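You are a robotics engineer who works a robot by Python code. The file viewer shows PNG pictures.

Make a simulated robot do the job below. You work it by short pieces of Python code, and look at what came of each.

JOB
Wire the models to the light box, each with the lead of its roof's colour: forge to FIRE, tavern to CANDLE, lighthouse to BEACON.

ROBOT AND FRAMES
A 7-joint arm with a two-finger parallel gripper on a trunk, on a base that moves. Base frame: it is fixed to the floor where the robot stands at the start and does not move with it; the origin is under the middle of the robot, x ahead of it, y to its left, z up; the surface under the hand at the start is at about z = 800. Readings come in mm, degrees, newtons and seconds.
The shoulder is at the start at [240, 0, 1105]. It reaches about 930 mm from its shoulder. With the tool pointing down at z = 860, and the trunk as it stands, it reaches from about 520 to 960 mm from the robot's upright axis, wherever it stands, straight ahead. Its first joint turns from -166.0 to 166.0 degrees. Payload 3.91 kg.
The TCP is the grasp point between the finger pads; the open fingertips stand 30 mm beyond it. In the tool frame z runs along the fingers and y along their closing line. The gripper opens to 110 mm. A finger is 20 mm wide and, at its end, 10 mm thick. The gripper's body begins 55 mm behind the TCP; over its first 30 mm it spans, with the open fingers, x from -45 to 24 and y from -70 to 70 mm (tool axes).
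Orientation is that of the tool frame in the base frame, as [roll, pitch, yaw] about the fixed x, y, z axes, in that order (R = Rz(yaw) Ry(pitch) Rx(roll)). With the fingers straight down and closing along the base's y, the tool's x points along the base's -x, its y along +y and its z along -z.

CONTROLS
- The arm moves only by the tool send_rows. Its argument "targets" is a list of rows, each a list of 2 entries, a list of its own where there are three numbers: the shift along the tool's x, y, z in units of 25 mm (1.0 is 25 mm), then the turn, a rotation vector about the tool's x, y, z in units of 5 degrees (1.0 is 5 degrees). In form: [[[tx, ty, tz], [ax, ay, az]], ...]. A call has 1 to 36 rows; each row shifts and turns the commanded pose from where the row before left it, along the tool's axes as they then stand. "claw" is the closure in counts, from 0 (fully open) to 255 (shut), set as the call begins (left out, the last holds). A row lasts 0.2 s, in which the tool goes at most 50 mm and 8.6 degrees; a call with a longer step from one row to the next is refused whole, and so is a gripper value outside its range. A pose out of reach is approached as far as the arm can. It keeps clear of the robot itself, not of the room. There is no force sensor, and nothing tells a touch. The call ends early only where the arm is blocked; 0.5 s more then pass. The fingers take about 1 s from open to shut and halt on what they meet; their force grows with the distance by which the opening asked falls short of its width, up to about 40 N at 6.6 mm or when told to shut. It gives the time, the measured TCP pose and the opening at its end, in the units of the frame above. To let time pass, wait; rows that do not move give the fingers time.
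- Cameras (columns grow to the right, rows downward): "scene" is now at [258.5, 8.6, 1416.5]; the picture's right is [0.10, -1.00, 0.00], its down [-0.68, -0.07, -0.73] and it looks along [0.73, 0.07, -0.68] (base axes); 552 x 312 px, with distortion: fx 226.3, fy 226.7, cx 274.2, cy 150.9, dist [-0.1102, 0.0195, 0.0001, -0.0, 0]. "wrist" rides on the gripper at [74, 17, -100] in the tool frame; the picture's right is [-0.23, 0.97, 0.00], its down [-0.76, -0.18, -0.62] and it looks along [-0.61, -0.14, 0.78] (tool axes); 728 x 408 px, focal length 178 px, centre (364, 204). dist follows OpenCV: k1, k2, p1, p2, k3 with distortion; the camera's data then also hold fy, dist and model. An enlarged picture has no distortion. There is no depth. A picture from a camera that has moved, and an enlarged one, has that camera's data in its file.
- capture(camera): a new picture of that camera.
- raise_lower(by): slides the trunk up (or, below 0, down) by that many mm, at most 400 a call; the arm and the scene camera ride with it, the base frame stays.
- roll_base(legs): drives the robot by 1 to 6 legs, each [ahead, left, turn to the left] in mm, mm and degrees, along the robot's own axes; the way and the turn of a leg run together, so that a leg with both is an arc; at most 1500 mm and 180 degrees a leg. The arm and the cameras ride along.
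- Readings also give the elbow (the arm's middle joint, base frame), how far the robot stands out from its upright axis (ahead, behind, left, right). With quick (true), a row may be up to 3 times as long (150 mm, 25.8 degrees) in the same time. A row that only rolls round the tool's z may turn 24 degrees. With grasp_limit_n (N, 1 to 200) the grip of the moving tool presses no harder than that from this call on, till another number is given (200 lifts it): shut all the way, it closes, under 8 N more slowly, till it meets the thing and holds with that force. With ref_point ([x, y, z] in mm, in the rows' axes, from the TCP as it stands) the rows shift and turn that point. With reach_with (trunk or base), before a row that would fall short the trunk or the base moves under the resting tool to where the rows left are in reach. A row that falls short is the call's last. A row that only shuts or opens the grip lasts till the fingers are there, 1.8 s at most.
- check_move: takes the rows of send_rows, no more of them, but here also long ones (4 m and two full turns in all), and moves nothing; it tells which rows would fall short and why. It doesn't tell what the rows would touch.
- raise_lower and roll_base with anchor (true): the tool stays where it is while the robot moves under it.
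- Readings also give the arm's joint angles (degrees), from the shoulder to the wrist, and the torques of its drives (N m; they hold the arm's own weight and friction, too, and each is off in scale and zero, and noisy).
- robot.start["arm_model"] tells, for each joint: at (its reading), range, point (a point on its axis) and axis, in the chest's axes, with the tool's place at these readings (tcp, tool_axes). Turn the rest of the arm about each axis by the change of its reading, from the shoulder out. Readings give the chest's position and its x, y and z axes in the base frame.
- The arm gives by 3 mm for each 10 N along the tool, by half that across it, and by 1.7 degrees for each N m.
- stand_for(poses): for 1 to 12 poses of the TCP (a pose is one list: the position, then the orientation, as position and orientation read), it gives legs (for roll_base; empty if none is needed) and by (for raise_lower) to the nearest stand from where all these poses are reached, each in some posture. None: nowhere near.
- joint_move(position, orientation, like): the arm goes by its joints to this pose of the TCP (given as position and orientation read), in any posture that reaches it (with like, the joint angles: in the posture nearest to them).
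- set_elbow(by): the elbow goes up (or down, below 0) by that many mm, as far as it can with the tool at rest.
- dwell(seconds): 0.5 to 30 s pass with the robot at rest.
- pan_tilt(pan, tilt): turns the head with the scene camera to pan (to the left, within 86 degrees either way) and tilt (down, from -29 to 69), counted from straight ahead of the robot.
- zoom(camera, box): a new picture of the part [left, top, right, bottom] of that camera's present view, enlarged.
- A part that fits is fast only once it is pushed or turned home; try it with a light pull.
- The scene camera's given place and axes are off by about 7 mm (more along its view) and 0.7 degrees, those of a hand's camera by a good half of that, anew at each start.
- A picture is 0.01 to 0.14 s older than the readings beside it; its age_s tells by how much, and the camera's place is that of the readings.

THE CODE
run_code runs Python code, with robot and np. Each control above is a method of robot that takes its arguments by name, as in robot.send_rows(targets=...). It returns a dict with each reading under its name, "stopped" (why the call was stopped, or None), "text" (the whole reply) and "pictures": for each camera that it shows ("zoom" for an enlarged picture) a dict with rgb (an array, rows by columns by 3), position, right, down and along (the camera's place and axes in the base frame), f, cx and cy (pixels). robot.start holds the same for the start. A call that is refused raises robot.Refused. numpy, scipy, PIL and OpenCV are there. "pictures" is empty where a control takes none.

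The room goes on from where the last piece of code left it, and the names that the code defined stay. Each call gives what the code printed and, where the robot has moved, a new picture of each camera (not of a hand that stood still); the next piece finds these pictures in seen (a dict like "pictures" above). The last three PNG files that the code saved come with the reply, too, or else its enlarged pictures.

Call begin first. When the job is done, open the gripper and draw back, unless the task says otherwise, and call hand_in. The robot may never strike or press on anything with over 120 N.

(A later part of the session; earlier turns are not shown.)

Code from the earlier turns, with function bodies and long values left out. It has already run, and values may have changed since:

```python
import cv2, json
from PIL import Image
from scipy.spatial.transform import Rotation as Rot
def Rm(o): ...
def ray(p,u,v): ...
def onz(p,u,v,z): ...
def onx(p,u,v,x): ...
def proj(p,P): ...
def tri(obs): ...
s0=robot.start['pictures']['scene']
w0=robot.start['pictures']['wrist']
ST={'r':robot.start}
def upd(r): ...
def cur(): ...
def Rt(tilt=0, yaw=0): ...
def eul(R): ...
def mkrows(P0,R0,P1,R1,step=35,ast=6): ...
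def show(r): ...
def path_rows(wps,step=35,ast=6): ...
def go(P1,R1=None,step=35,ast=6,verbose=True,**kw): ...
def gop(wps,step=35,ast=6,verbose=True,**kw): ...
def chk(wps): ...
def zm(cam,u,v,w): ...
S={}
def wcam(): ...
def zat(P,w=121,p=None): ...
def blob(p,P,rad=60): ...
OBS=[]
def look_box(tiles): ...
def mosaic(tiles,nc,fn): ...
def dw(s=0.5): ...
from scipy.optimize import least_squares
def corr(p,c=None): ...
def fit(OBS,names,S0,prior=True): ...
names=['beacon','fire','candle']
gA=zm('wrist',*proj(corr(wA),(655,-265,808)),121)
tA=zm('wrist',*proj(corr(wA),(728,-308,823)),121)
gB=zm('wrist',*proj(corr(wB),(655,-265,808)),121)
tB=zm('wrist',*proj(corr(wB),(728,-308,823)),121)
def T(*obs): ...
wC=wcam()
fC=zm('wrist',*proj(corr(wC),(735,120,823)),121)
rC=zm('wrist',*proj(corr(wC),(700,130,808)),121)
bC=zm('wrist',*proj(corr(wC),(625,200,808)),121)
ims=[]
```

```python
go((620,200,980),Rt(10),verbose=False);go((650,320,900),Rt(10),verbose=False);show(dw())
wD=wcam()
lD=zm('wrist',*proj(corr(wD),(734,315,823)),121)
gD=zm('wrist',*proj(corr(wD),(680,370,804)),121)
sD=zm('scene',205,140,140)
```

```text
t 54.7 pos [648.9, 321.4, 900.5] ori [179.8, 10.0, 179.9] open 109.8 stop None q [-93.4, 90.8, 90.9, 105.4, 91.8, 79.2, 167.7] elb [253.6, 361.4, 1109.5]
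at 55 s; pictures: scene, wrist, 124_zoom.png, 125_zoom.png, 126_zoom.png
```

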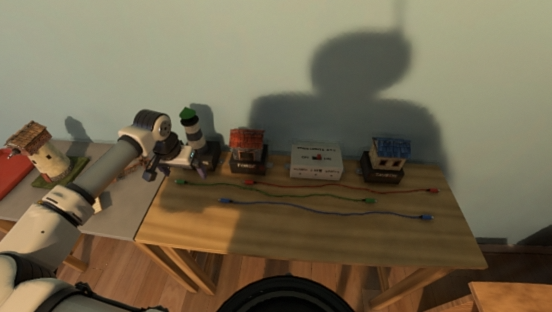

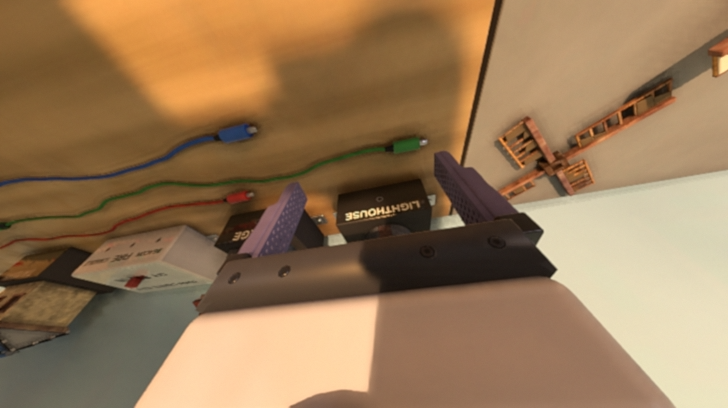

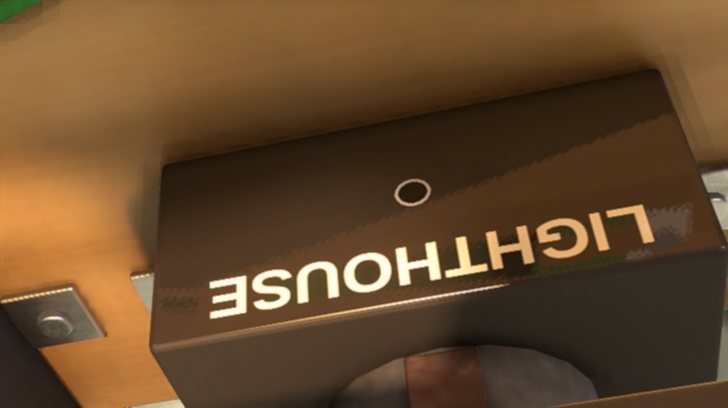

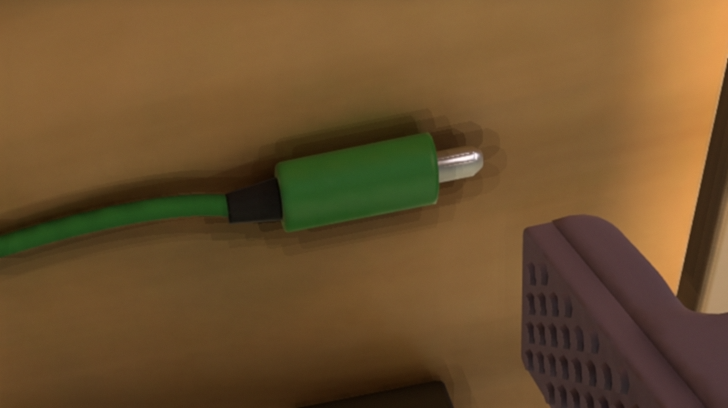

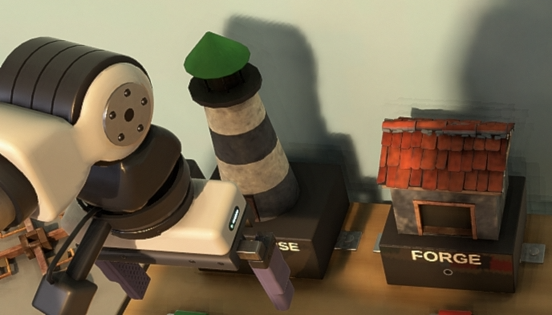

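```python
print('lh sock',onx(corr(lD),412.5,192.5,734.5),onz(corr(lD),412.5,192.5,822.3))
print('lh bottom',onz(corr(lD),163,166,797),onz(corr(lD),658,69,797))
print('tower front',onz(corr(lD),445,346,850),onz(corr(lD),335,403,850),onz(corr(lD),597,392,850))
print('gL',onz(corr(gD),484,160,804),onz(corr(gD),229,208,804))
print('forge bottom',onz(corr(fC),216,151,797),onz(corr(fC),703,58,797),'wall',onz(corr(fC),297,365,850))
print('lh tip',tri([(sD,208,33),(s0,188,116)]))
wE=seen['wrist']
go((600,200,1000),Rt(30),verbose=False);show(dw())
wE=wcam()
e1=zm('wrist',500,200,240);e2=zm('wrist',330,200,200)
```

```text
lh sock [734.5  325.97 821.71] [733.87 326.01 822.3 ]
lh bottom [734.19 266.56 797.  ] [735.84 386.13 797.  ]
tower front [754.34 326.73 850.  ] [769.2 298.8 850. ] [783.29 358.48 850.  ]
gL [676.79 391.84 804.  ] [674.37 344.27 804.  ]
forge bottom [734.67  86.56 797.  ] [735.49 200.5  797.  ] wall [752.1 100.2 850. ]
lh tip (array([1055.86,  476.04,  849.54]), [0.6839334321015809, 0.6839334321017455])
t 56.6 pos [599.8, 199.5, 1001.1] ori [-179.9, 29.8, -179.8] open 109.8 stop None q [-105.6, 91.0, 76.9, 136.1, 95.5, 72.9, 147.2] elb [176.3, 354.5, 1120.6]
at 57 s; pictures: scene, wrist, 131_zoom.png, 132_zoom.png
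```

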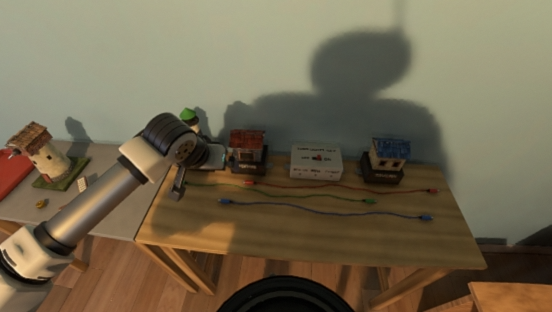

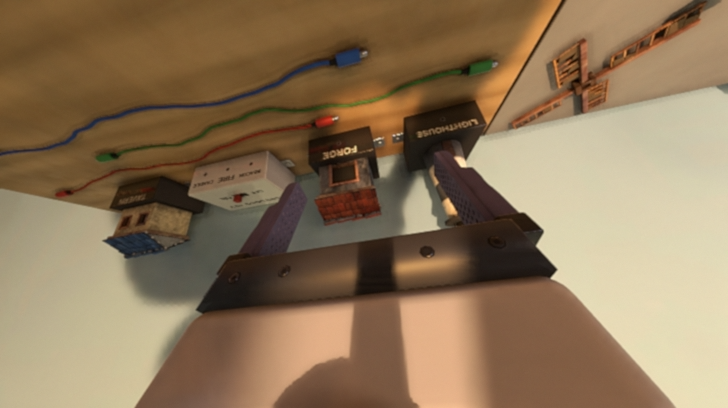

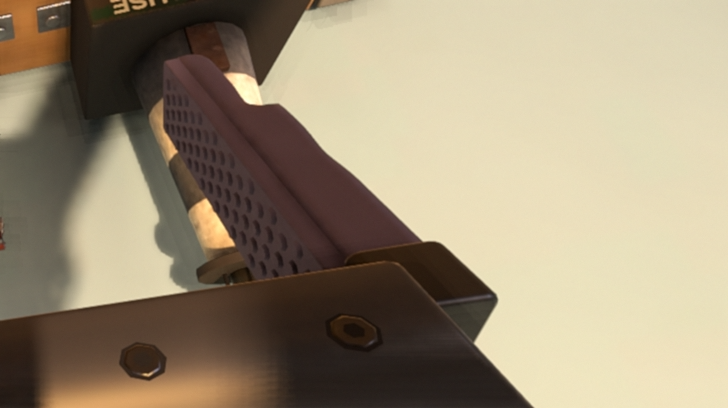

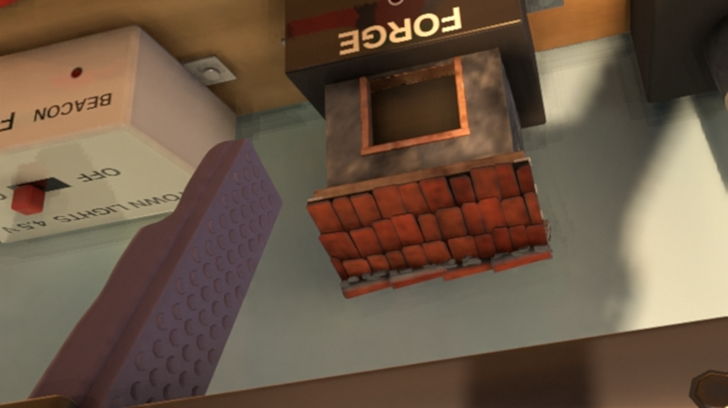

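```python
print('eave R',tri([(corr(e2),307,202),(sD,502,192)]),'eave L',tri([(corr(e2),528,160),(sD,380,185)]))
print('ridge R',tri([(corr(e2),345,297),(sD,514,123)]))
print('box top',onx(corr(e2),130,125,733),onx(corr(e2),137,27,733))
S['forge']=np.array([734.5,145.8,822.3]);S['light']=np.array([734.5,326.,822.3])
print(chk([((640,340,930),Rt(20,90)),((675,360,826),Rt(20,90))]))
# finger-tip corners in tool frame from the picture
P,R=cur();q=corr(wE)
def intool(p):
    q=corr(p);P,R=p['tcp'];o=dict(q);o['position']=R.T@(q['position']-P)
    for k in('right','down','along'):o[k]=R.T@q[k]
    return o
t=intool(e1);print(t['position'],t['right'],t['down'],t['along'])
def ony(p,u,v,y):
    o,d=ray(p,u,v); return o+d*(y-o[1])/d[1]
print('left finger tip corners',ony(t,165,62,55),ony(t,164,120,55))
t=intool(e2);print('right finger tip corners',ony(t,250,141,-55),ony(t,283,200,-55))
```

```text
eave R (array([755.2 ,  88.89, 913.92]), [2.673374655964102, 2.6733746559639613]) eave L (array([762.73, 195.67, 908.85]), [0.33471369720612043, 0.3347136972060416])
ridge R (array([807.95,  84.21, 946.35]), [1.6705260306538603, 1.6705260306540877])
box top [733.     2.87 860.66] [733.     0.41 798.52]
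every row is in reach
[ 71.81  15.67 -97.51] [-0.23  0.97 -0.  ] [-0.77 -0.19 -0.62] [-0.6  -0.14  0.79]
left finger tip corners [ 8.78 55.   30.67] [-8.   55.   31.33]
right finger tip corners [  9.35 -55.    30.13] [ -8.22 -55.    30.57]
at 57 s; pictures: scene, wrist
```

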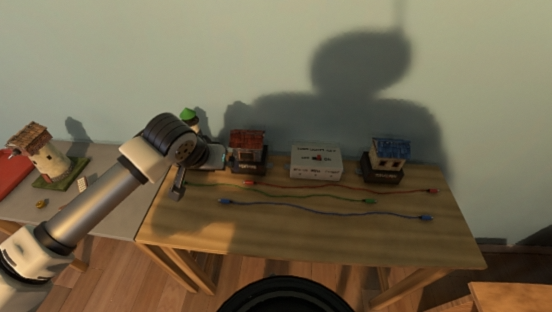

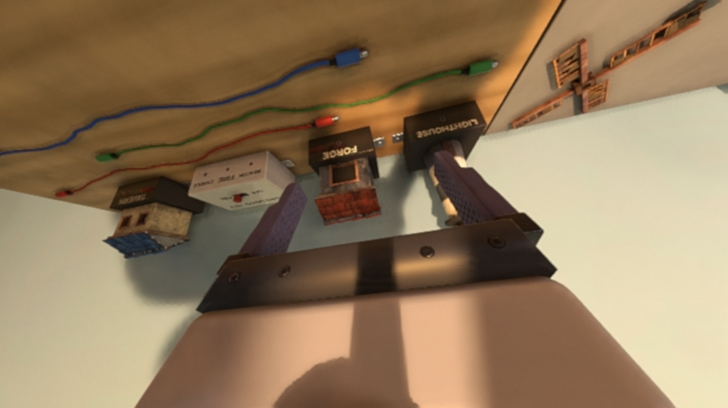

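```python
TH=15.;GZ=27.;SG=27.
ZT=797.;ZP=804.
def claw(mm): return int(round(255*(1-mm/110)))
def grasp_pose(tip,rear,dz=0,th=None,sg=None):
    th=TH if th is None else th; sg=SG if sg is None else sg
    d=np.array(tip,float)-np.array(rear,float);d[2]=0;d/=np.linalg.norm(d)
    yaw=np.degrees(np.arctan2(d[1],d[0]));R=Rt(th,yaw)
    C=np.array(tip,float)-d*sg;C[2]=ZP+dz
    return C-R[:,2]*GZ,R,yaw
def fine(P,R,n=2,tol=0.5,verbose=True,**kw):
    go(P,R,verbose=False,**kw);r=dw()
    for i in range(n):
        p,Rr=cur()
        if np.linalg.norm(p-P)<tol:break
        go(P,R,verbose=False);r=dw()
    if verbose:show(r)
    return r
tip=onz(corr(gD),484,160,804);rear=onz(corr(gD),229,208,804)
P,R,yaw=grasp_pose(tip,rear);print(P,yaw)
go((600,300,980),Rt(15,45),claw=claw(30),verbose=False)
go((P[0]-25,P[1],P[2]+70),R,verbose=False)
go(P+[0,0,45],R,verbose=False);show(dw())
w=wcam();g1=zm('wrist',*proj(corr(w),(tip+rear)/2),121)
s1=zm('scene',185,150,130)
```

```text
[675.06 357.89 830.08] 87.0921178389533
t 61.9 pos [674.8, 356.4, 874.9] ori [-179.7, 15.1, -92.8] open 30.7 stop None q [-83.7, 92.5, 95.8, 97.8, 103.1, 86.7, 77.7] elb [314.0, 353.6, 1113.6]
at 62 s; pictures: scene, wrist, 141_zoom.png, 142_zoom.png
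```

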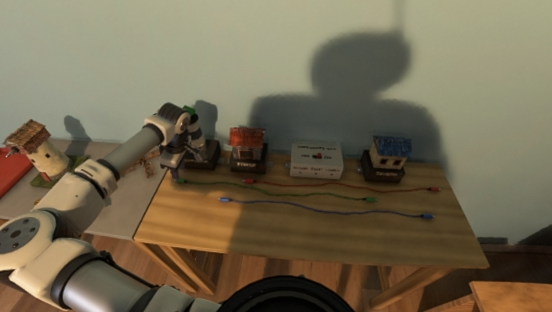

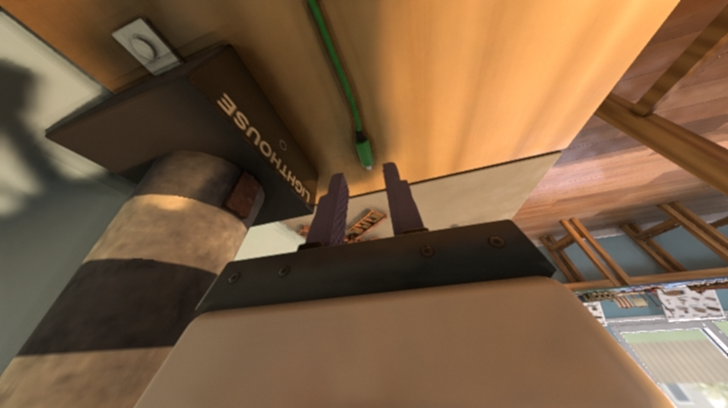

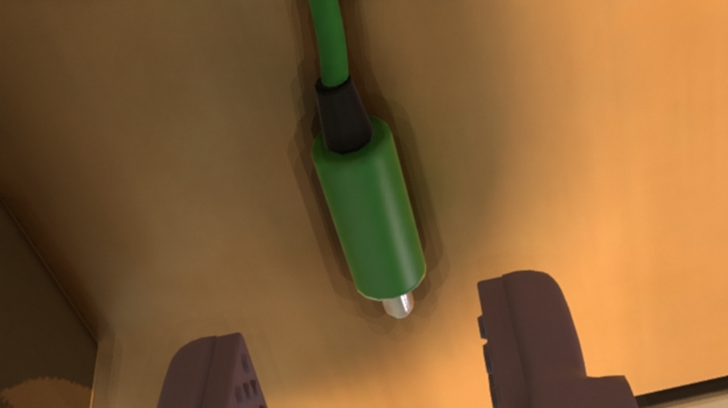

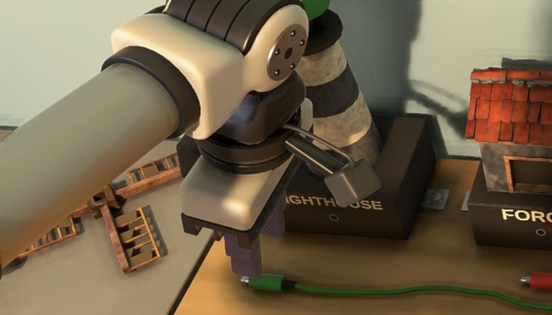

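```python
PM=dict(rp=2.85,lp=9.3,rb=7.,lb=30.,lr=9.)
def projN(p,Ps):
    q=np.asarray(Ps,float)-p['position'];z=q@p['along']
    return np.c_[p['cx']+p['f']*(q@p['right'])/z,p['cy']+p['f']*(q@p['down'])/z]
def circ(c,d,r,n=72):
    a=np.cross(d,[0.01,0.02,1]);a/=np.linalg.norm(a);b=np.cross(d,a);t=np.linspace(0,2*np.pi,n,endpoint=False)
    return c+r*(np.outer(np.cos(t),a)+np.outer(np.sin(t),b))
def plug_parts(tip,d,M=None):
    M=M or PM;rp,lp,rb,lb,lr=[M[k] for k in('rp','lp','rb','lb','lr')]
    pin=np.vstack([circ(tip-d*(rp-rp*np.cos(a)),d,rp*np.sin(a)) for a in np.linspace(0.05,np.pi/2,10)]+[circ(tip-d*lp,d,rp)])
    body=np.vstack([circ(tip-d*s,d,r) for s,r in[(lp,rb-.7),(lp+.7,rb),(lp+lb-.7,rb),(lp+lb,rb-.7)]])
    rel=np.vstack([circ(tip-d*(lp+lb),d,4.2),circ(tip-d*(lp+lb+lr),d,2.8)])
    return pin,body,rel
def hull(p,Ps): return cv2.convexHull(projN(p,Ps).astype(np.float32))[:,0]
def over(z,plugs=(),socks=(),k=2,crop=None,gain=1.3,pts=()):
    q=corr(z) if z['rgb'].shape[1]==728 else z
    im=cv2.resize(np.clip(z['rgb']*gain,0,255).astype(np.uint8),None,fx=k,fy=k,interpolation=cv2.INTER_CUBIC)
    def pl(h,c): cv2.polylines(im,[np.round(((h+.5)*k-.5)*16).astype(np.int32)],True,c,1,cv2.LINE_AA,4)
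    for tip,d in plugs:
        for pa in plug_parts(tip,d):pl(hull(q,pa),(255,255,0))
    for s in socks:pl(projN(q,circ(np.array(s,float),np.array([1.,0,0]),3.7)),(0,255,255))
    for P in pts:cv2.drawMarker(im,tuple(np.round(projN(q,[P])[0]*k).astype(int).tolist()),(255,0,255),0,11,1)
    if crop is not None:
        u,v,w,h=crop;l=int(np.clip(u-w/2,0,z['rgb'].shape[1]-w));t=int(np.clip(v-h/2,0,z['rgb'].shape[0]-h));im=im[t*k:(t+h)*k,l*k:(l+w)*k]
    return im
def sv(im,fn='o.png'):Image.fromarray(im).save(fn)
def unit(v):v=np.array(v,float);return v/np.linalg.norm(v)
d=unit(tip-rear)
sv(np.hstack([over(g1,[(tip,d)],crop=(364,204,300,330)),over(gD,[(tip,d)],crop=(364,204,330,330))]))
```

```text
at 62 s; pictures: o.png
```

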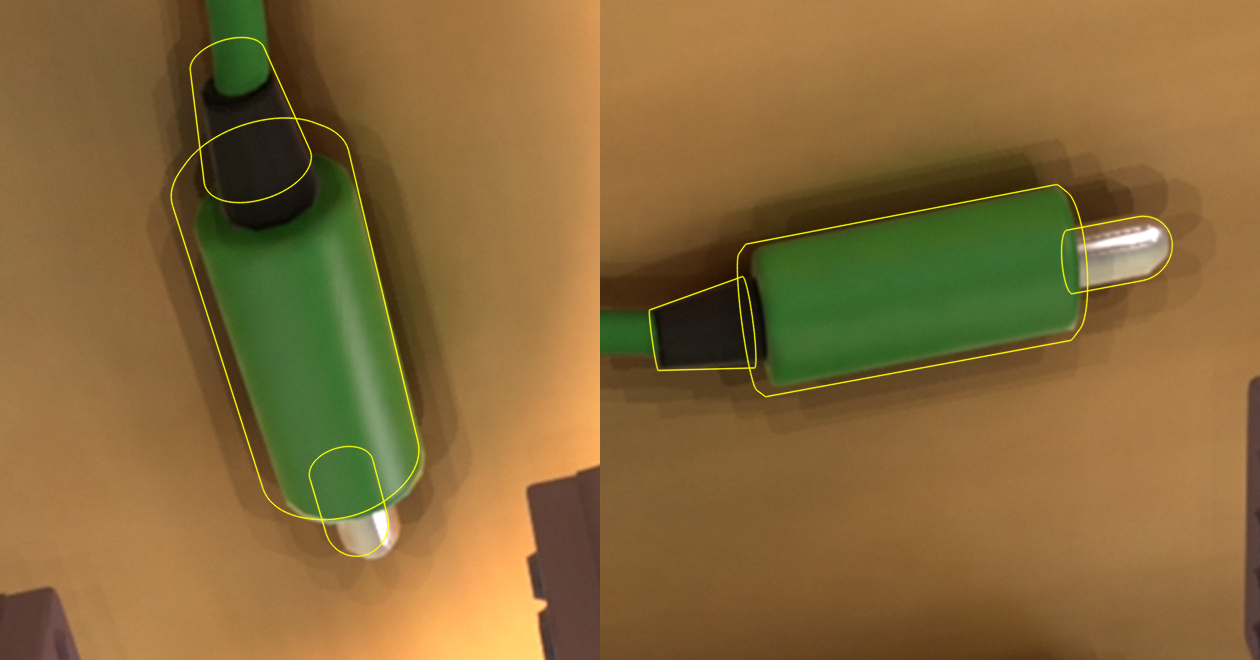

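```python
from scipy import ndimage as ndi
def chroma(rgb,col):
    f=cv2.GaussianBlur(rgb.astype(np.float32),(0,0),0.7);s=f.sum(2)+30
    if col=='g':return (f[...,1]-f[...,0])/s,0.03
    if col=='b':return (f[...,2]-f[...,0])/s,0.02
    if col=='r':return (f[...,0]-1.6*f[...,1]+0.6*f[...,2])/s,0.24
def edges(z,col,tip,d,M=None,rng=14,cam=None):
    q=cam or corr(z);h=hull(q,plug_parts(tip,d,M)[1]).astype(float)
    h=np.vstack([h,h[:1]]);L=np.r_[0,np.cumsum(np.linalg.norm(np.diff(h,axis=0),axis=1))]
    t=np.arange(0,L[-1],4.);pts=np.c_[np.interp(t,L,h[:,0]),np.interp(t,L,h[:,1])]
    tg=np.roll(pts,-1,0)-np.roll(pts,1,0);nr=np.c_[tg[:,1],-tg[:,0]];nr/=np.linalg.norm(nr,axis=1)[:,None]
    nr*=np.sign(((pts-pts.mean(0))*nr).sum(1))[:,None]
    c,thr=chroma(z['rgb'],col);out=[];s=np.arange(-rng-6,rng+6,.25)
    for p,n in zip(pts,nr):
        xy=p+np.outer(s,n)
        if xy.min()<1 or xy[:,0].max()>726 or xy[:,1].max()>406:continue
        v=ndi.map_coordinates(c,[xy[:,1],xy[:,0]],order=1)
        i=np.where((v[:-1]>thr)&(v[1:]<=thr))[0]
        if len(i)==0:continue
        i=i[-1]
        if i<16 or i>len(v)-18:continue
        g=-np.gradient(v);lo=max(i-10,0);j=lo+np.argmax(g[lo:i+10])
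        if v[max(j-14,0):j].max()-v[j:j+14].min()<0.08:continue
        out.append(xy[j])
    return np.array(out)
def sdist(h,pts):
    h=h.astype(float);e=np.roll(h,-1,0)-h;l=np.linalg.norm(e,axis=1);ok=l>1e-4;h,e,l=h[ok],e[ok],l[ok]
    n=np.c_[e[:,1],-e[:,0]]/l[:,None];n*=np.sign(((h-h.mean(0))*n).sum(1))[:,None]
    return ((pts[:,None,:]-h[None])*n[None]).sum(2).max(1)
def hull64(p,Ps):
    uv=projN(p,Ps);i=cv2.convexHull(uv.astype(np.float32),returnPoints=False)[:,0];return uv[i]
def dirv(yaw,pit):y,p=np.radians([yaw,pit]);return np.array([np.cos(y)*np.cos(p),np.sin(y)*np.cos(p),np.sin(p)])
def fitmulti(zs,col,tip,yaw):
    x=np.r_[tip,yaw,0,6.5,28.5]
    for it in range(3):
        M=dict(PM,rb=x[5],lb=x[6]);E=[edges(z,col,x[:3],dirv(x[3],x[4]),M,rng=[22,10,6][it]) for z in zs];Q=[corr(z) for z in zs]
        def res(x):
            M=dict(PM,rb=x[5],lb=x[6]);B=plug_parts(x[:3],dirv(x[3],x[4]),M)[1]
            return np.concatenate([sdist(hull64(q,B),e) for q,e in zip(Q,E)])
        s=least_squares(res,x,loss='cauchy',f_scale=1.5);x=s.x
    print(x,[len(e) for e in E],np.median(np.abs(s.fun)))
    return x
PM.update(lp=9.,rp=2.75)
xa=fitmulti([g1,gD],'g',tip,87)
xb=fitmulti([gA,gB],'g',np.array([658,-279,804.]),-92)
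PM.update(rb=xa[5],lb=xa[6])
sv(np.hstack([over(g1,[(xa[:3],dirv(*xa[3:5]))],crop=(364,204,300,330)),over(gD,[(xa[:3],dirv(*xa[3:5]))],crop=(364,204,330,330))]))
```

```text
[675.47 391.   805.38  88.35   1.46   6.5   27.61] [106, 112] 0.4695257267295574
[ 656.99 -278.64  805.63  -92.97    1.08    6.52   27.15] [95, 159] 0.302921986194745
at 62 s; pictures: o.png
```

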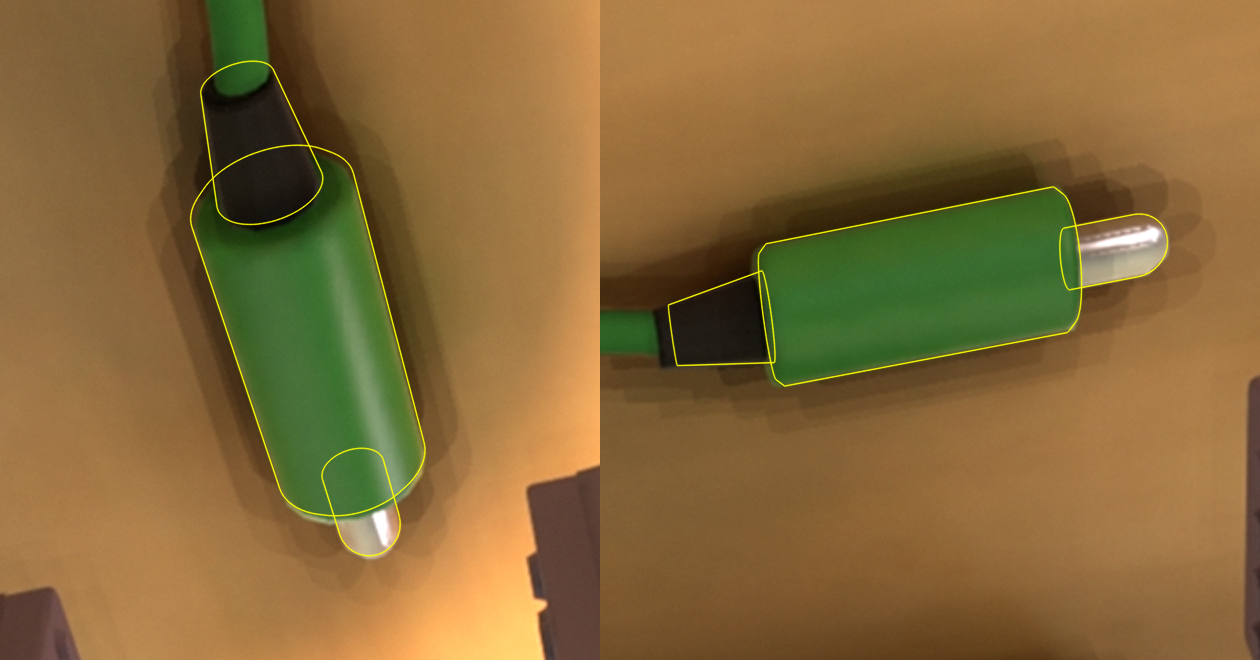

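```python
PM.update(rb=6.5,lb=28.,lp=8.8,lr=10.);ZP=804.5;ZT=798.;SG=25.5
tip=xa[:3].copy();d=dirv(xa[3],0)
P,R,yaw=grasp_pose(tip,tip-d*10);print(P,yaw)
fine(P+[0,0,12],R)
print(ST['r']['joint torques'])
go(P,R,step=6,verbose=False);show(dw());print(ST['r']['joint torques'])
w=wcam();g2=zm('wrist',*proj(corr(w),tip-d*20),121)
sv(over(g2,[(tip,d)],crop=(364,204,500,408)))
```

```text
[674.53 358.53 830.58] 88.34575154165785
t 64.9 pos [673.9, 359.1, 842.8] ori [-179.7, 15.1, -91.8] open 30.7 stop None q [-83.4, 90.3, 98.7, 96.6, 105.6, 84.3, 76.7] elb [319.1, 353.1, 1095.5]
[-0.12, 23.54, -12.4, 1.26, 0.11, 0.09, -0.14]
t 66.4 pos [673.6, 359.1, 831.5] ori [-180.0, 14.8, -91.6] open 30.7 stop None q [-83.0, 89.5, 99.5, 96.0, 106.0, 83.8, 76.4] elb [317.6, 352.2, 1091.2]
[0.03, 22.88, -11.05, 1.28, -0.02, 0.08, -0.15]
at 66 s; pictures: scene, wrist, o.png
```

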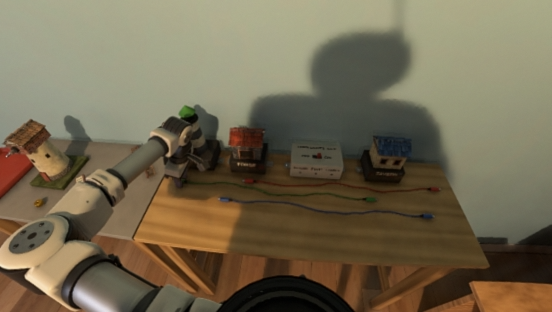

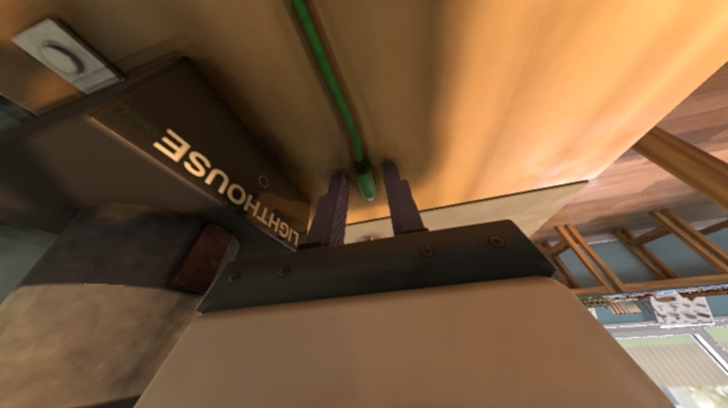

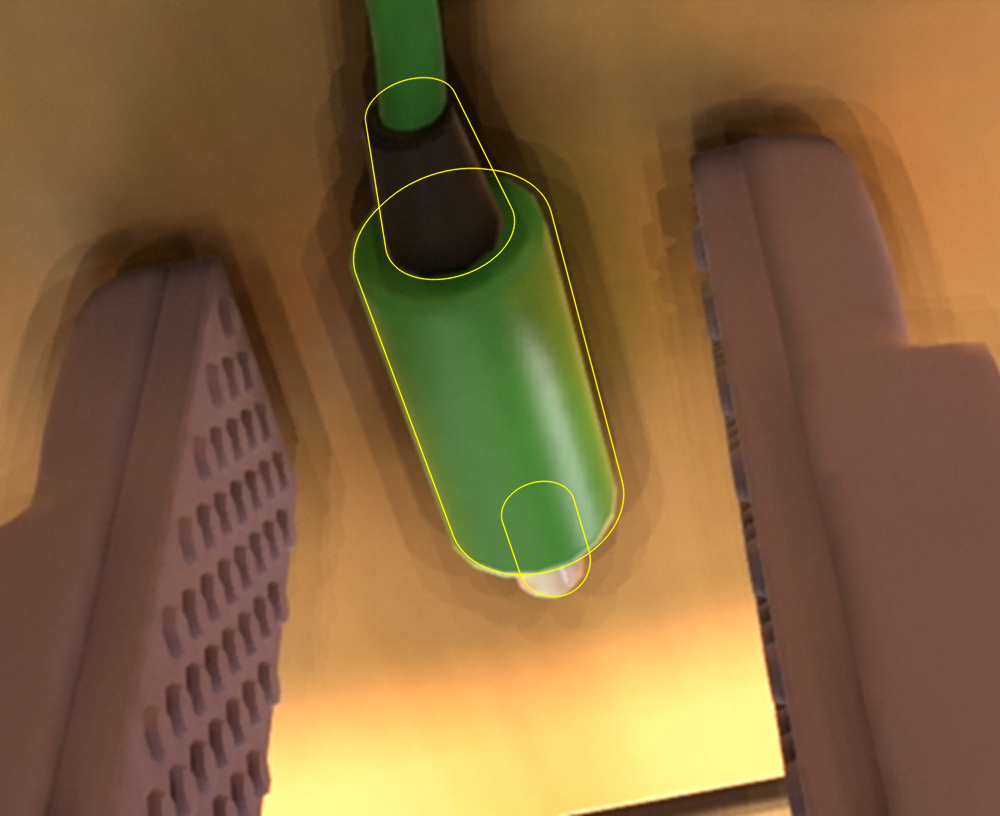

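```python
def rel(dP,n=None,step=10,**kw):
    p,R=cur();dP=np.array(dP,float);n=n or int(max(1,np.ceil(np.linalg.norm(dP)/step)))
    r=upd(robot.send_rows(targets=[[(R.T@dP/n/25).tolist(),[0,0,0]]]*n,**kw))
    if r['stopped']:print('STOPPED',r['text'])
    return r
def grip(c,**kw):
    r=upd(robot.send_rows(targets=[[[0,0,0],[0,0,0]]]*3,claw=c,**kw));return dw()
show(rel([0.5,0,-1.2]));print(ST['r']['joint torques'])
show(grip(255));print(ST['r']['joint torques'])
w=wcam();g3=zm('wrist',364,190,121)
rel([0,0,20]);show(dw())
g4=zm('wrist',364,190,121)
sv(np.hstack([over(g3,[(tip,d)],crop=(364,204,300,408)),over(g4,[],crop=(364,204,300,408))]))
```

```text
t 66.7 pos [673.6, 359.1, 831.5] ori [-180.0, 14.8, -91.6] open 30.7 stop None q [-83.0, 89.5, 99.6, 96.0, 106.1, 83.8, 76.4] elb [317.6, 352.2, 1091.2]
[0.1, 20.49, -9.47, 0.71, -0.05, -0.08, -0.18]
t 68.4 pos [674.3, 358.2, 831.0] ori [-180.0, 14.8, -91.6] open 11.4 stop None q [-82.8, 89.5, 99.6, 95.8, 106.1, 83.8, 76.4] elb [319.8, 353.4, 1087.8]
[-0.06, 20.69, -8.78, 0.93, -0.07, -0.3, -0.13]
t 69.7 pos [673.4, 359.0, 849.3] ori [-180.0, 14.8, -91.6] open 11.3 stop None q [-83.1, 91.0, 98.3, 96.4, 104.5, 84.8, 76.7] elb [318.1, 351.8, 1097.9]
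at 70 s; pictures: scene, wrist, o.png
```

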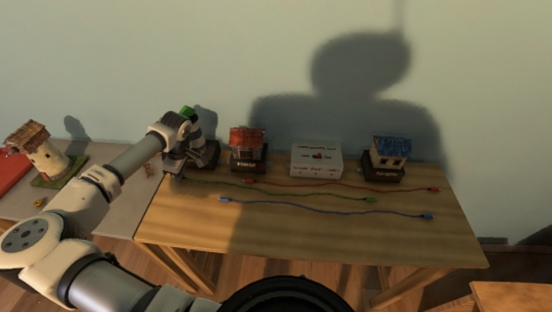

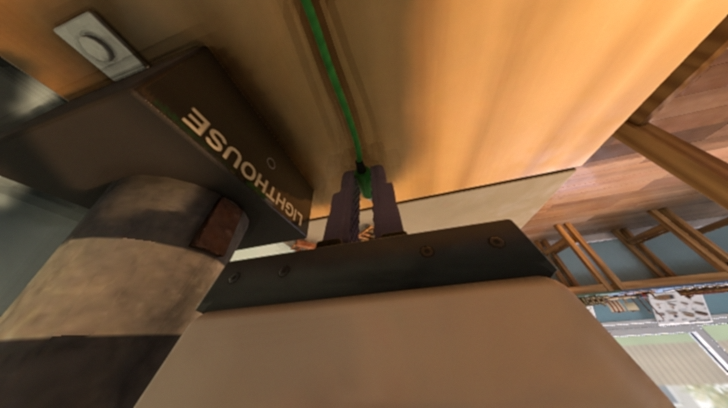

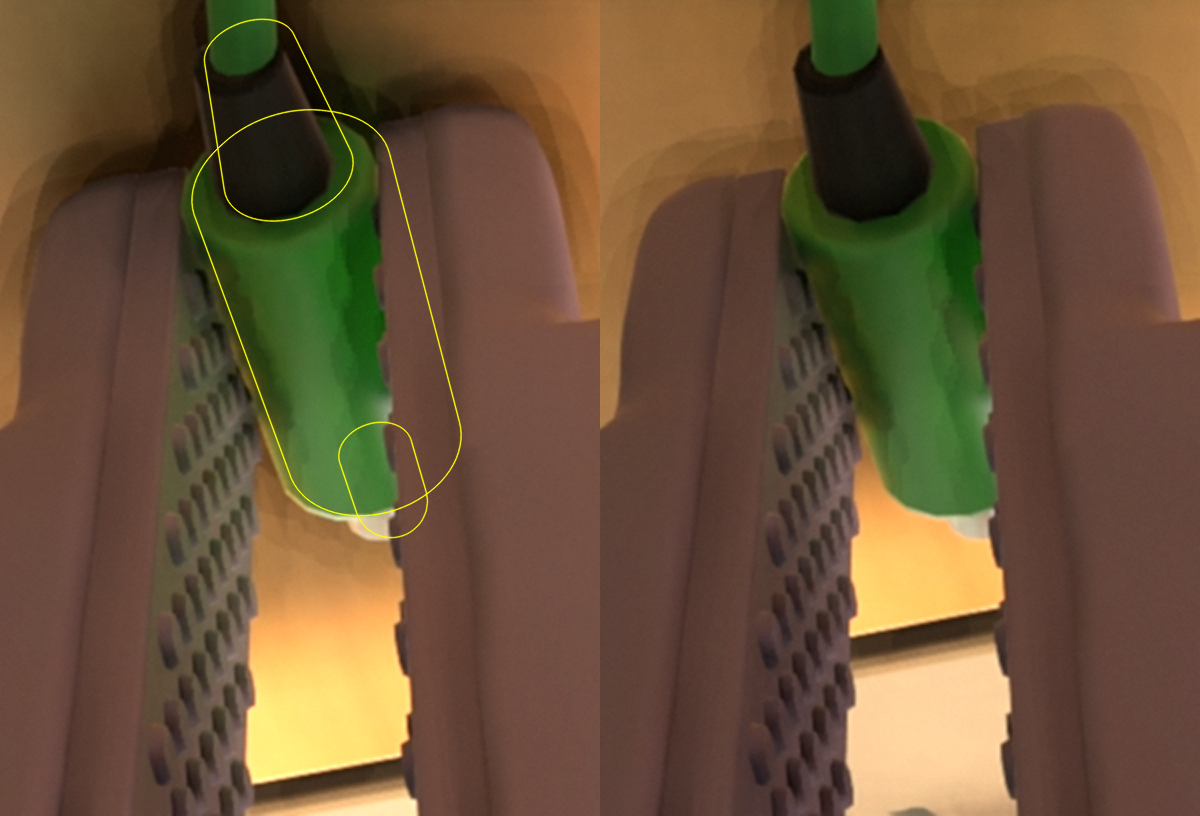

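```python
DT=np.array([-np.cos(np.radians(TH)),0,np.sin(np.radians(TH))])
TIP=np.array([0,0,GZ])+DT*SG
def sock_pose(s,gap,tipt=None,dt=None,th=None):
    tipt=TIP if tipt is None else tipt
    R=Rt(TH if th is None else th,0)
    return np.array(s,float)-[gap,0,0]-R@tipt,R
P1,R1=sock_pose(S['light'],25);P2,_=sock_pose(S['light'],-10)
print(P1,P2)
wps=[((650,345,860),Rt(15,80)),((650,326,860),R1),(P1,R1)]
print(chk(wps+[(P2,R1)]))
```

```text
[677.01 326.   848.38] [712.01 326.   848.38]
every row is in reach
at 70 s; pictures: scene, wrist
```

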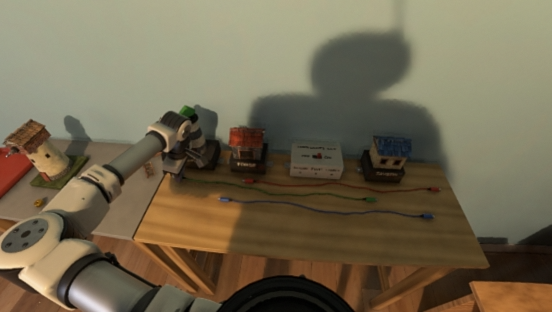

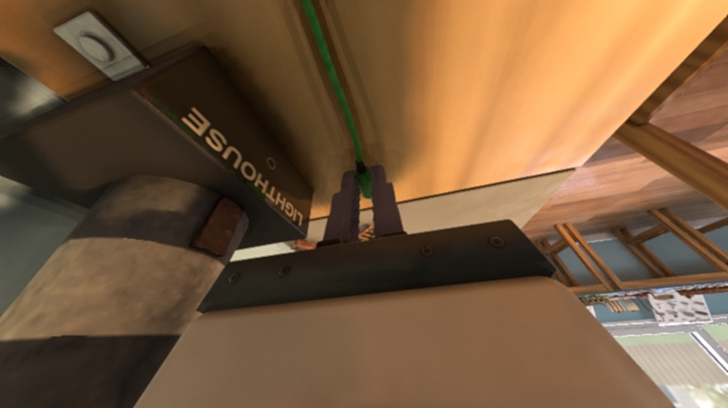

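```python
gop(wps[:2],step=20,verbose=False);fine(P1,R1)
def inhand(z,tipt=None,dt=None):
    P,R=z['tcp'];return (P+R@(TIP if tipt is None else tipt),R@(DT if dt is None else dt))
h1=zm('wrist',364,195,121)
sv(over(h1,[inhand(h1)],[S['light']],crop=(364,204,400,408)))
```

```text
t 76.4 pos [677.2, 325.8, 848.5] ori [180.0, 15.0, 180.0] open 11.4 stop None q [-91.0, 90.9, 98.2, 102.2, 94.1, 67.2, 168.0] elb [267.6, 360.2, 1100.2]
at 76 s; pictures: scene, wrist, o.png
```

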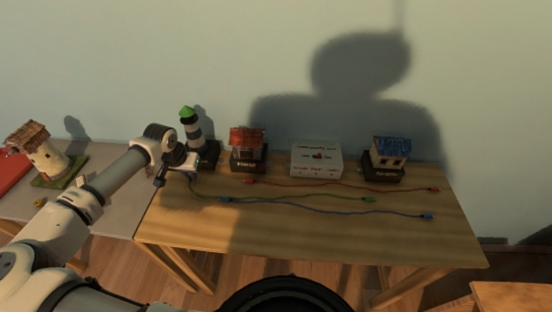

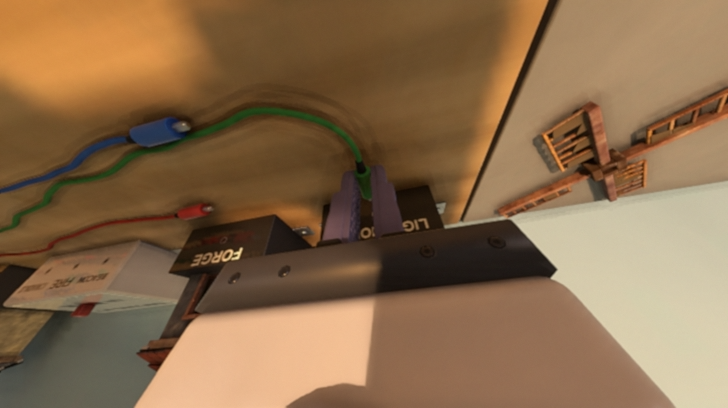

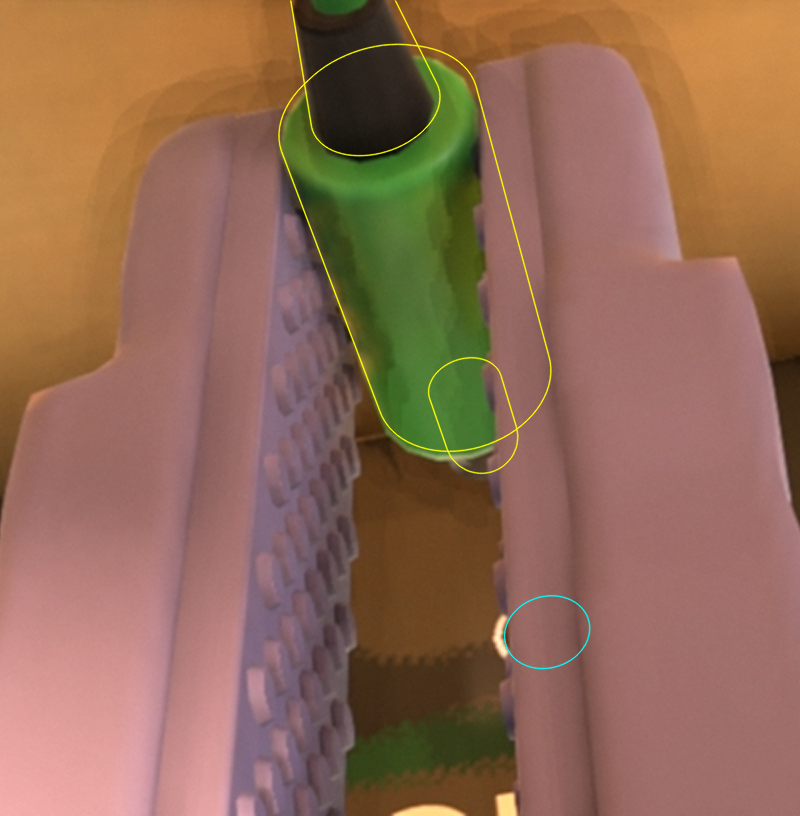

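```python
def fit_hand(z,col,tipt=None,free_pitch=True,verbose=True):
    q=intool(z);tipt=TIP if tipt is None else tipt
    def mk(x):
        a=np.radians(TH+x[3]);dt=np.array([-np.cos(a),0,np.sin(a)])
        up=np.array([-np.sin(np.radians(TH)),0,-np.cos(np.radians(TH))])
        C=tipt-DT*SG+DT*x[0]+np.array([0,x[1],0])+up*x[2]
        return C+dt*SG,dt
    x=np.zeros(4)
    a,b=projN(q,[[10,5.2,30],[10,5.2,-10]])
    for rng in(14,8,5):
        E=edges(z,col,*mk(x),rng=rng,cam=q)
        ul=a[0]+(E[:,1]-a[1])*(b[0]-a[0])/(b[1]-a[1]);E=E[(E[:,0]<ul-4)|(E[:,1]<a[1]-4)]
        def res(x):return np.r_[sdist(hull64(q,plug_parts(*mk(x))[1]),E),x[0]/2,x[1]/0.3,x[2]/0.5,x[3]/1.]
        s=least_squares(res,x,loss='cauchy',f_scale=1.5);x=s.x
    if verbose:print('fwd,left,up,pitch(down)',x,len(E),np.median(np.abs(s.fun)))
    return mk(x)
for z in (g3,g4,h1):
    print(fit_hand(z,'g'))
def fit_ring(z,s,dark=False,rng=3.,r0=3.6):
    q=corr(z);g=cv2.GaussianBlur(z['rgb'].astype(np.float32).mean(2),(0,0),0.8);best=None;ex=np.array([1.,0,0])
    def samp(c,r):
        uv=projN(q,circ(c,ex,r,48));return ndi.map_coordinates(g,[uv[:,1],uv[:,0]],order=1,mode='nearest')
    def sc(c):
        if dark:return np.clip(samp(c,3.55)-samp(c,2.85),-10,40).mean()
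        return np.clip(samp(c,r0)-np.maximum(samp(c,r0-.8),samp(c,r0+.8)),-5,50).mean()
    c0=np.array(s,float)
    for rg,st in((rng,.25),(.3,.05)):
        L=[(sc(c0+[0,a,b]),a,b) for a in np.arange(-rg,rg+1e-6,st) for b in np.arange(-rg,rg+1e-6,st)]
        m=max(L);c0=c0+[0,m[1],m[2]]
    return c0,m[0]
rel([0,8,0]);show(dw());h2=zm('wrist',364,195,121)
c,sc=fit_ring(h2,S['light']);print(c,sc)
tt,dt=fit_hand(h2,'g')
sv(over(h2,[inhand(h2,tt,dt)],[c],crop=(364,204,400,408)))
```

```text
fwd,left,up,pitch(down) [ 1.21 -0.66 -0.18  0.44] 54 1.327157258734056
(array([-25.7 ,  -0.66,  34.28]), array([-0.96,  0.  ,  0.27]))
fwd,left,up,pitch(down) [ 4.69 -2.58 -5.25 -2.37] 73 1.1010333405645054
(array([-28.05,  -2.58,  38.86]), array([-0.98,  0.  ,  0.22]))
fwd,left,up,pitch(down) [ 1.43 -0.18 -0.7  -2.42] 59 0.836080995548186
(array([-26.09,  -0.18,  33.6 ]), array([-0.98,  0.  ,  0.22]))
t 77.6 pos [677.7, 334.3, 851.5] ori [180.0, 15.0, 180.0] open 11.3 stop None q [-91.1, 90.8, 98.0, 101.1, 93.6, 67.3, 169.3] elb [266.2, 359.8, 1098.1]
[734.5  325.05 822.2 ] 50.0
fwd,left,up,pitch(down) [ 5.86 -2.51 -7.08 -4.76] 66 0.8809327006063545
at 78 s; pictures: scene, wrist, o.png
```

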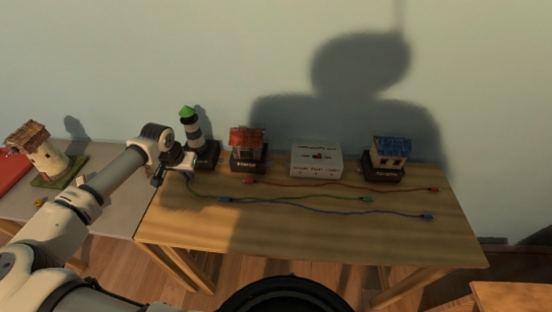

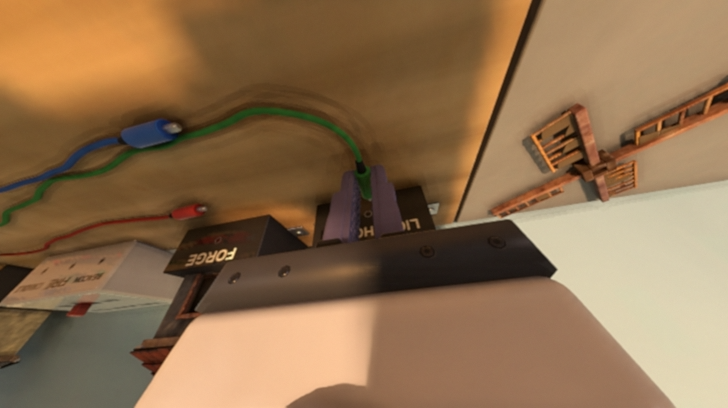

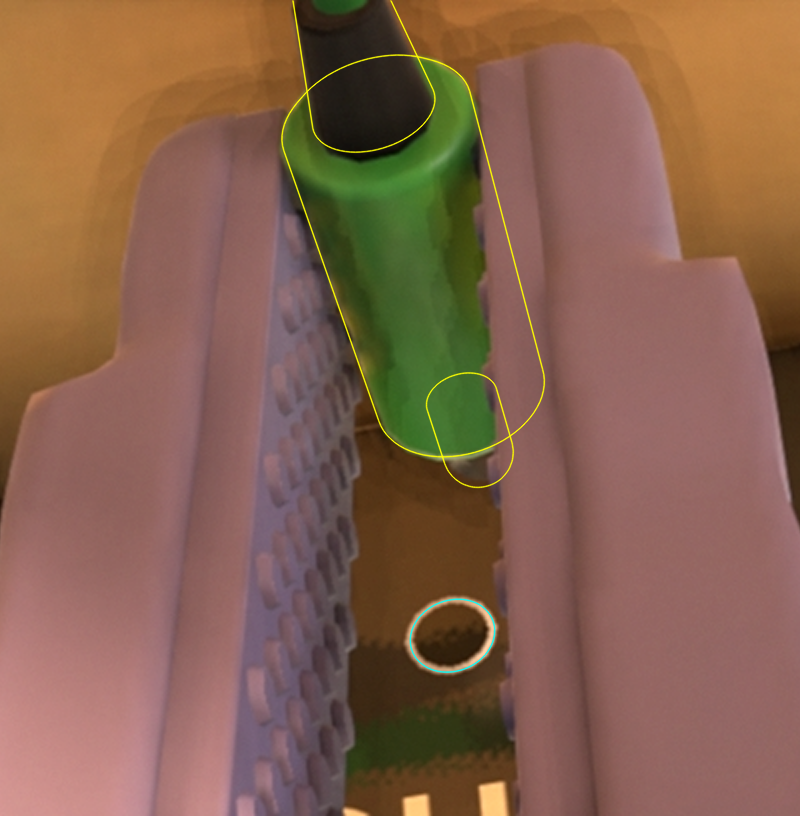

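```python
UP=np.array([-np.sin(np.radians(TH)),0,-np.cos(np.radians(TH))])
def hand(fwd=0,left=0,up=0,pit=0):
    a=np.radians(TH+pit);dt=np.array([-np.cos(a),0,np.sin(a)])
    return np.array([0,0,GZ])+DT*fwd+np.array([0,left,0])+UP*up+dt*SG,dt
tt,dt=hand(0.8,-0.1,0.1)
def err(z,c,tt):
    P,R=z['tcp'];return c-(P+R@tt)
e=err(h2,c,tt);print(e)
rel(e-[6,0,0],step=7);show(dw());h3=zm('wrist',364,195,121)
c3,sc=fit_ring(h3,c,rng=2);print(c3,sc,err(h3,c3,tt))
sv(over(h3,[inhand(h3,tt,dt)],[c3],crop=(384,170,220,340),k=3))
```

```text
[23.51 -9.15 -3.32]
t 79.0 pos [695.1, 324.1, 845.8] ori [180.0, 15.0, 180.0] open 11.3 stop None q [-88.2, 90.5, 98.3, 99.4, 94.0, 67.1, 168.1] elb [286.4, 359.9, 1097.4]
[734.5  326.4  821.85] 14.246188 [6.11 2.4  2.03]
at 79 s; pictures: scene, wrist, o.png
```

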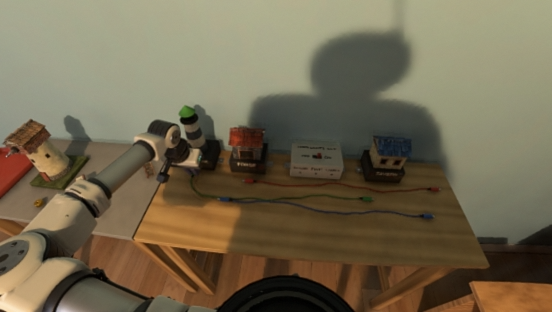

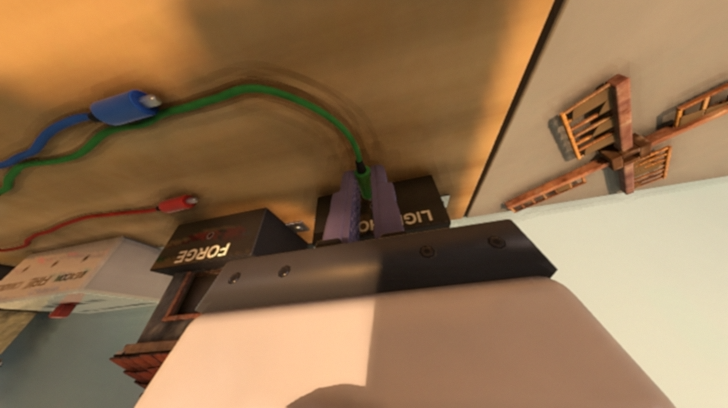

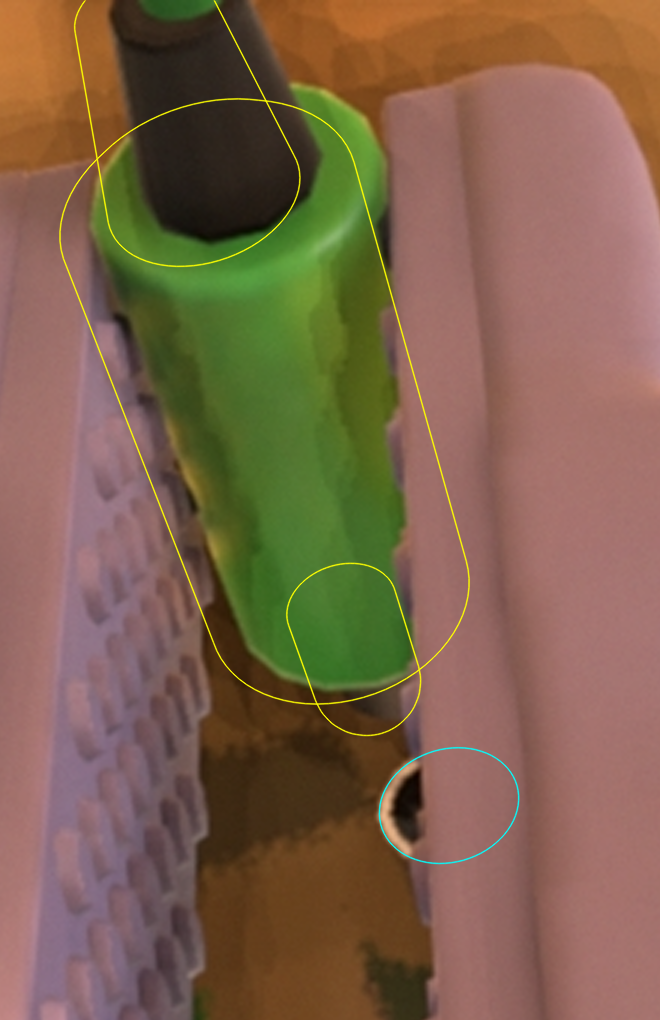

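```python
Z=[OBS[i][1] for i in range(8,len(OBS),3)]+[gA,gB,fC,lD,e1,g1,g2,g3,g4,h1,h2,h3]
Ms=[];Ps=[]
for z in Z:
    P,R=z['tcp'];C=np.array([z['right'],z['down'],z['along']]).T
    Ps.append(R.T@(z['position']-P));Ms.append(R.T@C)
Rmean=Rot.from_matrix(Ms).mean();Pm=np.mean(Ps,0)
for p,m in zip(Ps,Ms):print(p-Pm,np.degrees((Rmean.inv()*Rot.from_matrix(m)).as_rotvec()))
print(Pm,Rmean.as_matrix().T)
for z in (g3,g4,h1,h2,h3):print(z['f'],z['cx'],z['cy'],z['age_s'])
```

```text
[0.18 1.16 1.57] [-0.01 -0.03 -0.05]
[0.55 0.61 0.54] [ 0.06  0.08 -0.09]
[ 0.83 -0.39  0.03] [-0.13  0.01 -0.08]
[-0.45 -0.57  0.66] [ 0.02 -0.1  -0.13]
[-1.32 -1.53  0.72] [ 0.05 -0.   -0.02]
[-0.2   1.25 -2.44] [-0.06  0.04 -0.1 ]
[1.11 0.41 0.36] [ 0.02 -0.04  0.05]
[-0.55  0.65  0.33] [ 0.01  0.04 -0.04]
[-0.09  0.35 -0.92] [-0.05  0.15 -0.02]
[ 0.1   0.28 -0.07] [-0.07 -0.09 -0.08]
[ 0.33  0.02 -0.14] [-0.07 -0.03  0.  ]
[ 0.67 -0.94 -0.75] [-0.03  0.04  0.07]
[-0.01 -0.73 -0.99] [-0.06  0.05  0.09]
[ 0.43 -1.13  0.34] [-0.08 -0.08  0.01]
[-0.49  0.26 -0.9 ] [ 0.14 -0.03  0.16]
[-0.8  -1.34  2.19] [0.1  0.   0.12]
[-0.29  1.66 -0.54] [ 0.16 -0.01  0.11]
[ 73.19  17.64 -99.44] [[-0.23  0.97 -0.  ]
 [-0.76 -0.18 -0.62]
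 [-0.61 -0.14  0.78]]
1067.0 364.0 288.0 0.04
1067.0 364.0 288.0 0.036
1067.0 364.0 258.0 0.051
1067.0 364.0 258.0 0.031
1067.0 364.0 258.0 0.044
at 79 s; pictures: none, as the robot has not moved
```

```python
corr0=corr
RMm=Rmean.as_matrix()
def toolpose(z):
    P,R=z['tcp'];C=np.array([z['right'],z['down'],z['along']]).T
    R2=C@RMm.T;Ra=Rot.from_matrix([R,R2]).mean().as_matrix()
    return (P+(z['position']-Ra@Pm))/2,Ra
def corr(z,c=None):
    if 'tcp' not in z or z['rgb'].shape[1]!=728:return corr0(z,c)
    P,R=toolpose(z);q=dict(z);q['position']=P+R@Pm;q['right'],q['down'],q['along']=(R@RMm).T
    return corr0(q,c)
def intool(z):
    q=dict(z);q['position']=Pm;q['right'],q['down'],q['along']=RMm.T
    return corr0(q)
def inhand(z,tt,dt):
    P,R=toolpose(z);return P+R@tt,R@dt
def err(z,c,tt):
    P,R=toolpose(z);return c-(P+R@tt)
O2=[(n,{k:v for k,v in z.items() if k!='tcp' or i>=8},u,v) for i,(n,z,u,v,_) in enumerate(OBS)]
x,rs,sd=fit(O2,names,S);print(x[:6],x[6:].reshape(-1,3),rs.std())
CAL=x[:6]
for i,n in enumerate(names):S[n]=x[6+3*i:9+3*i]
t=intool(e1);print(t['position'],'left finger tip corners',ony(t,165,62,55),ony(t,164,120,55))
t=intool(e2);print('right finger tip corners',ony(t,250,141,-55),ony(t,283,200,-55))
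tt,dt=hand(0.5,0,0)
c3,sc=fit_ring(h3,c,rng=2);print(c3,sc,err(h3,c3,tt))
sv(np.hstack([over(h3,[inhand(h3,tt,dt)],[c3],crop=(384,170,200,340),k=3),over(g3,[inhand(g3,tt,dt)],[],crop=(384,200,200,340),k=3)]))
```

```text
[-0.35 -0.81  1.75  0.29 -0.48  0.37] [[ 733.58  -32.3   822.73]
 [ 732.84  -84.44  822.82]
 [ 732.28 -136.48  822.88]] 0.3553349123278767
[ 72.83  17.2  -97.57] left finger tip corners [10.48 55.   28.5 ] [-6.15 55.   29.33]
right finger tip corners [  9.8  -55.    30.77] [ -7.85 -55.    31.05]
[734.5 325.9 821.5] 14.370071 [6.43 0.95 1.59]
at 79 s; pictures: o.png
```

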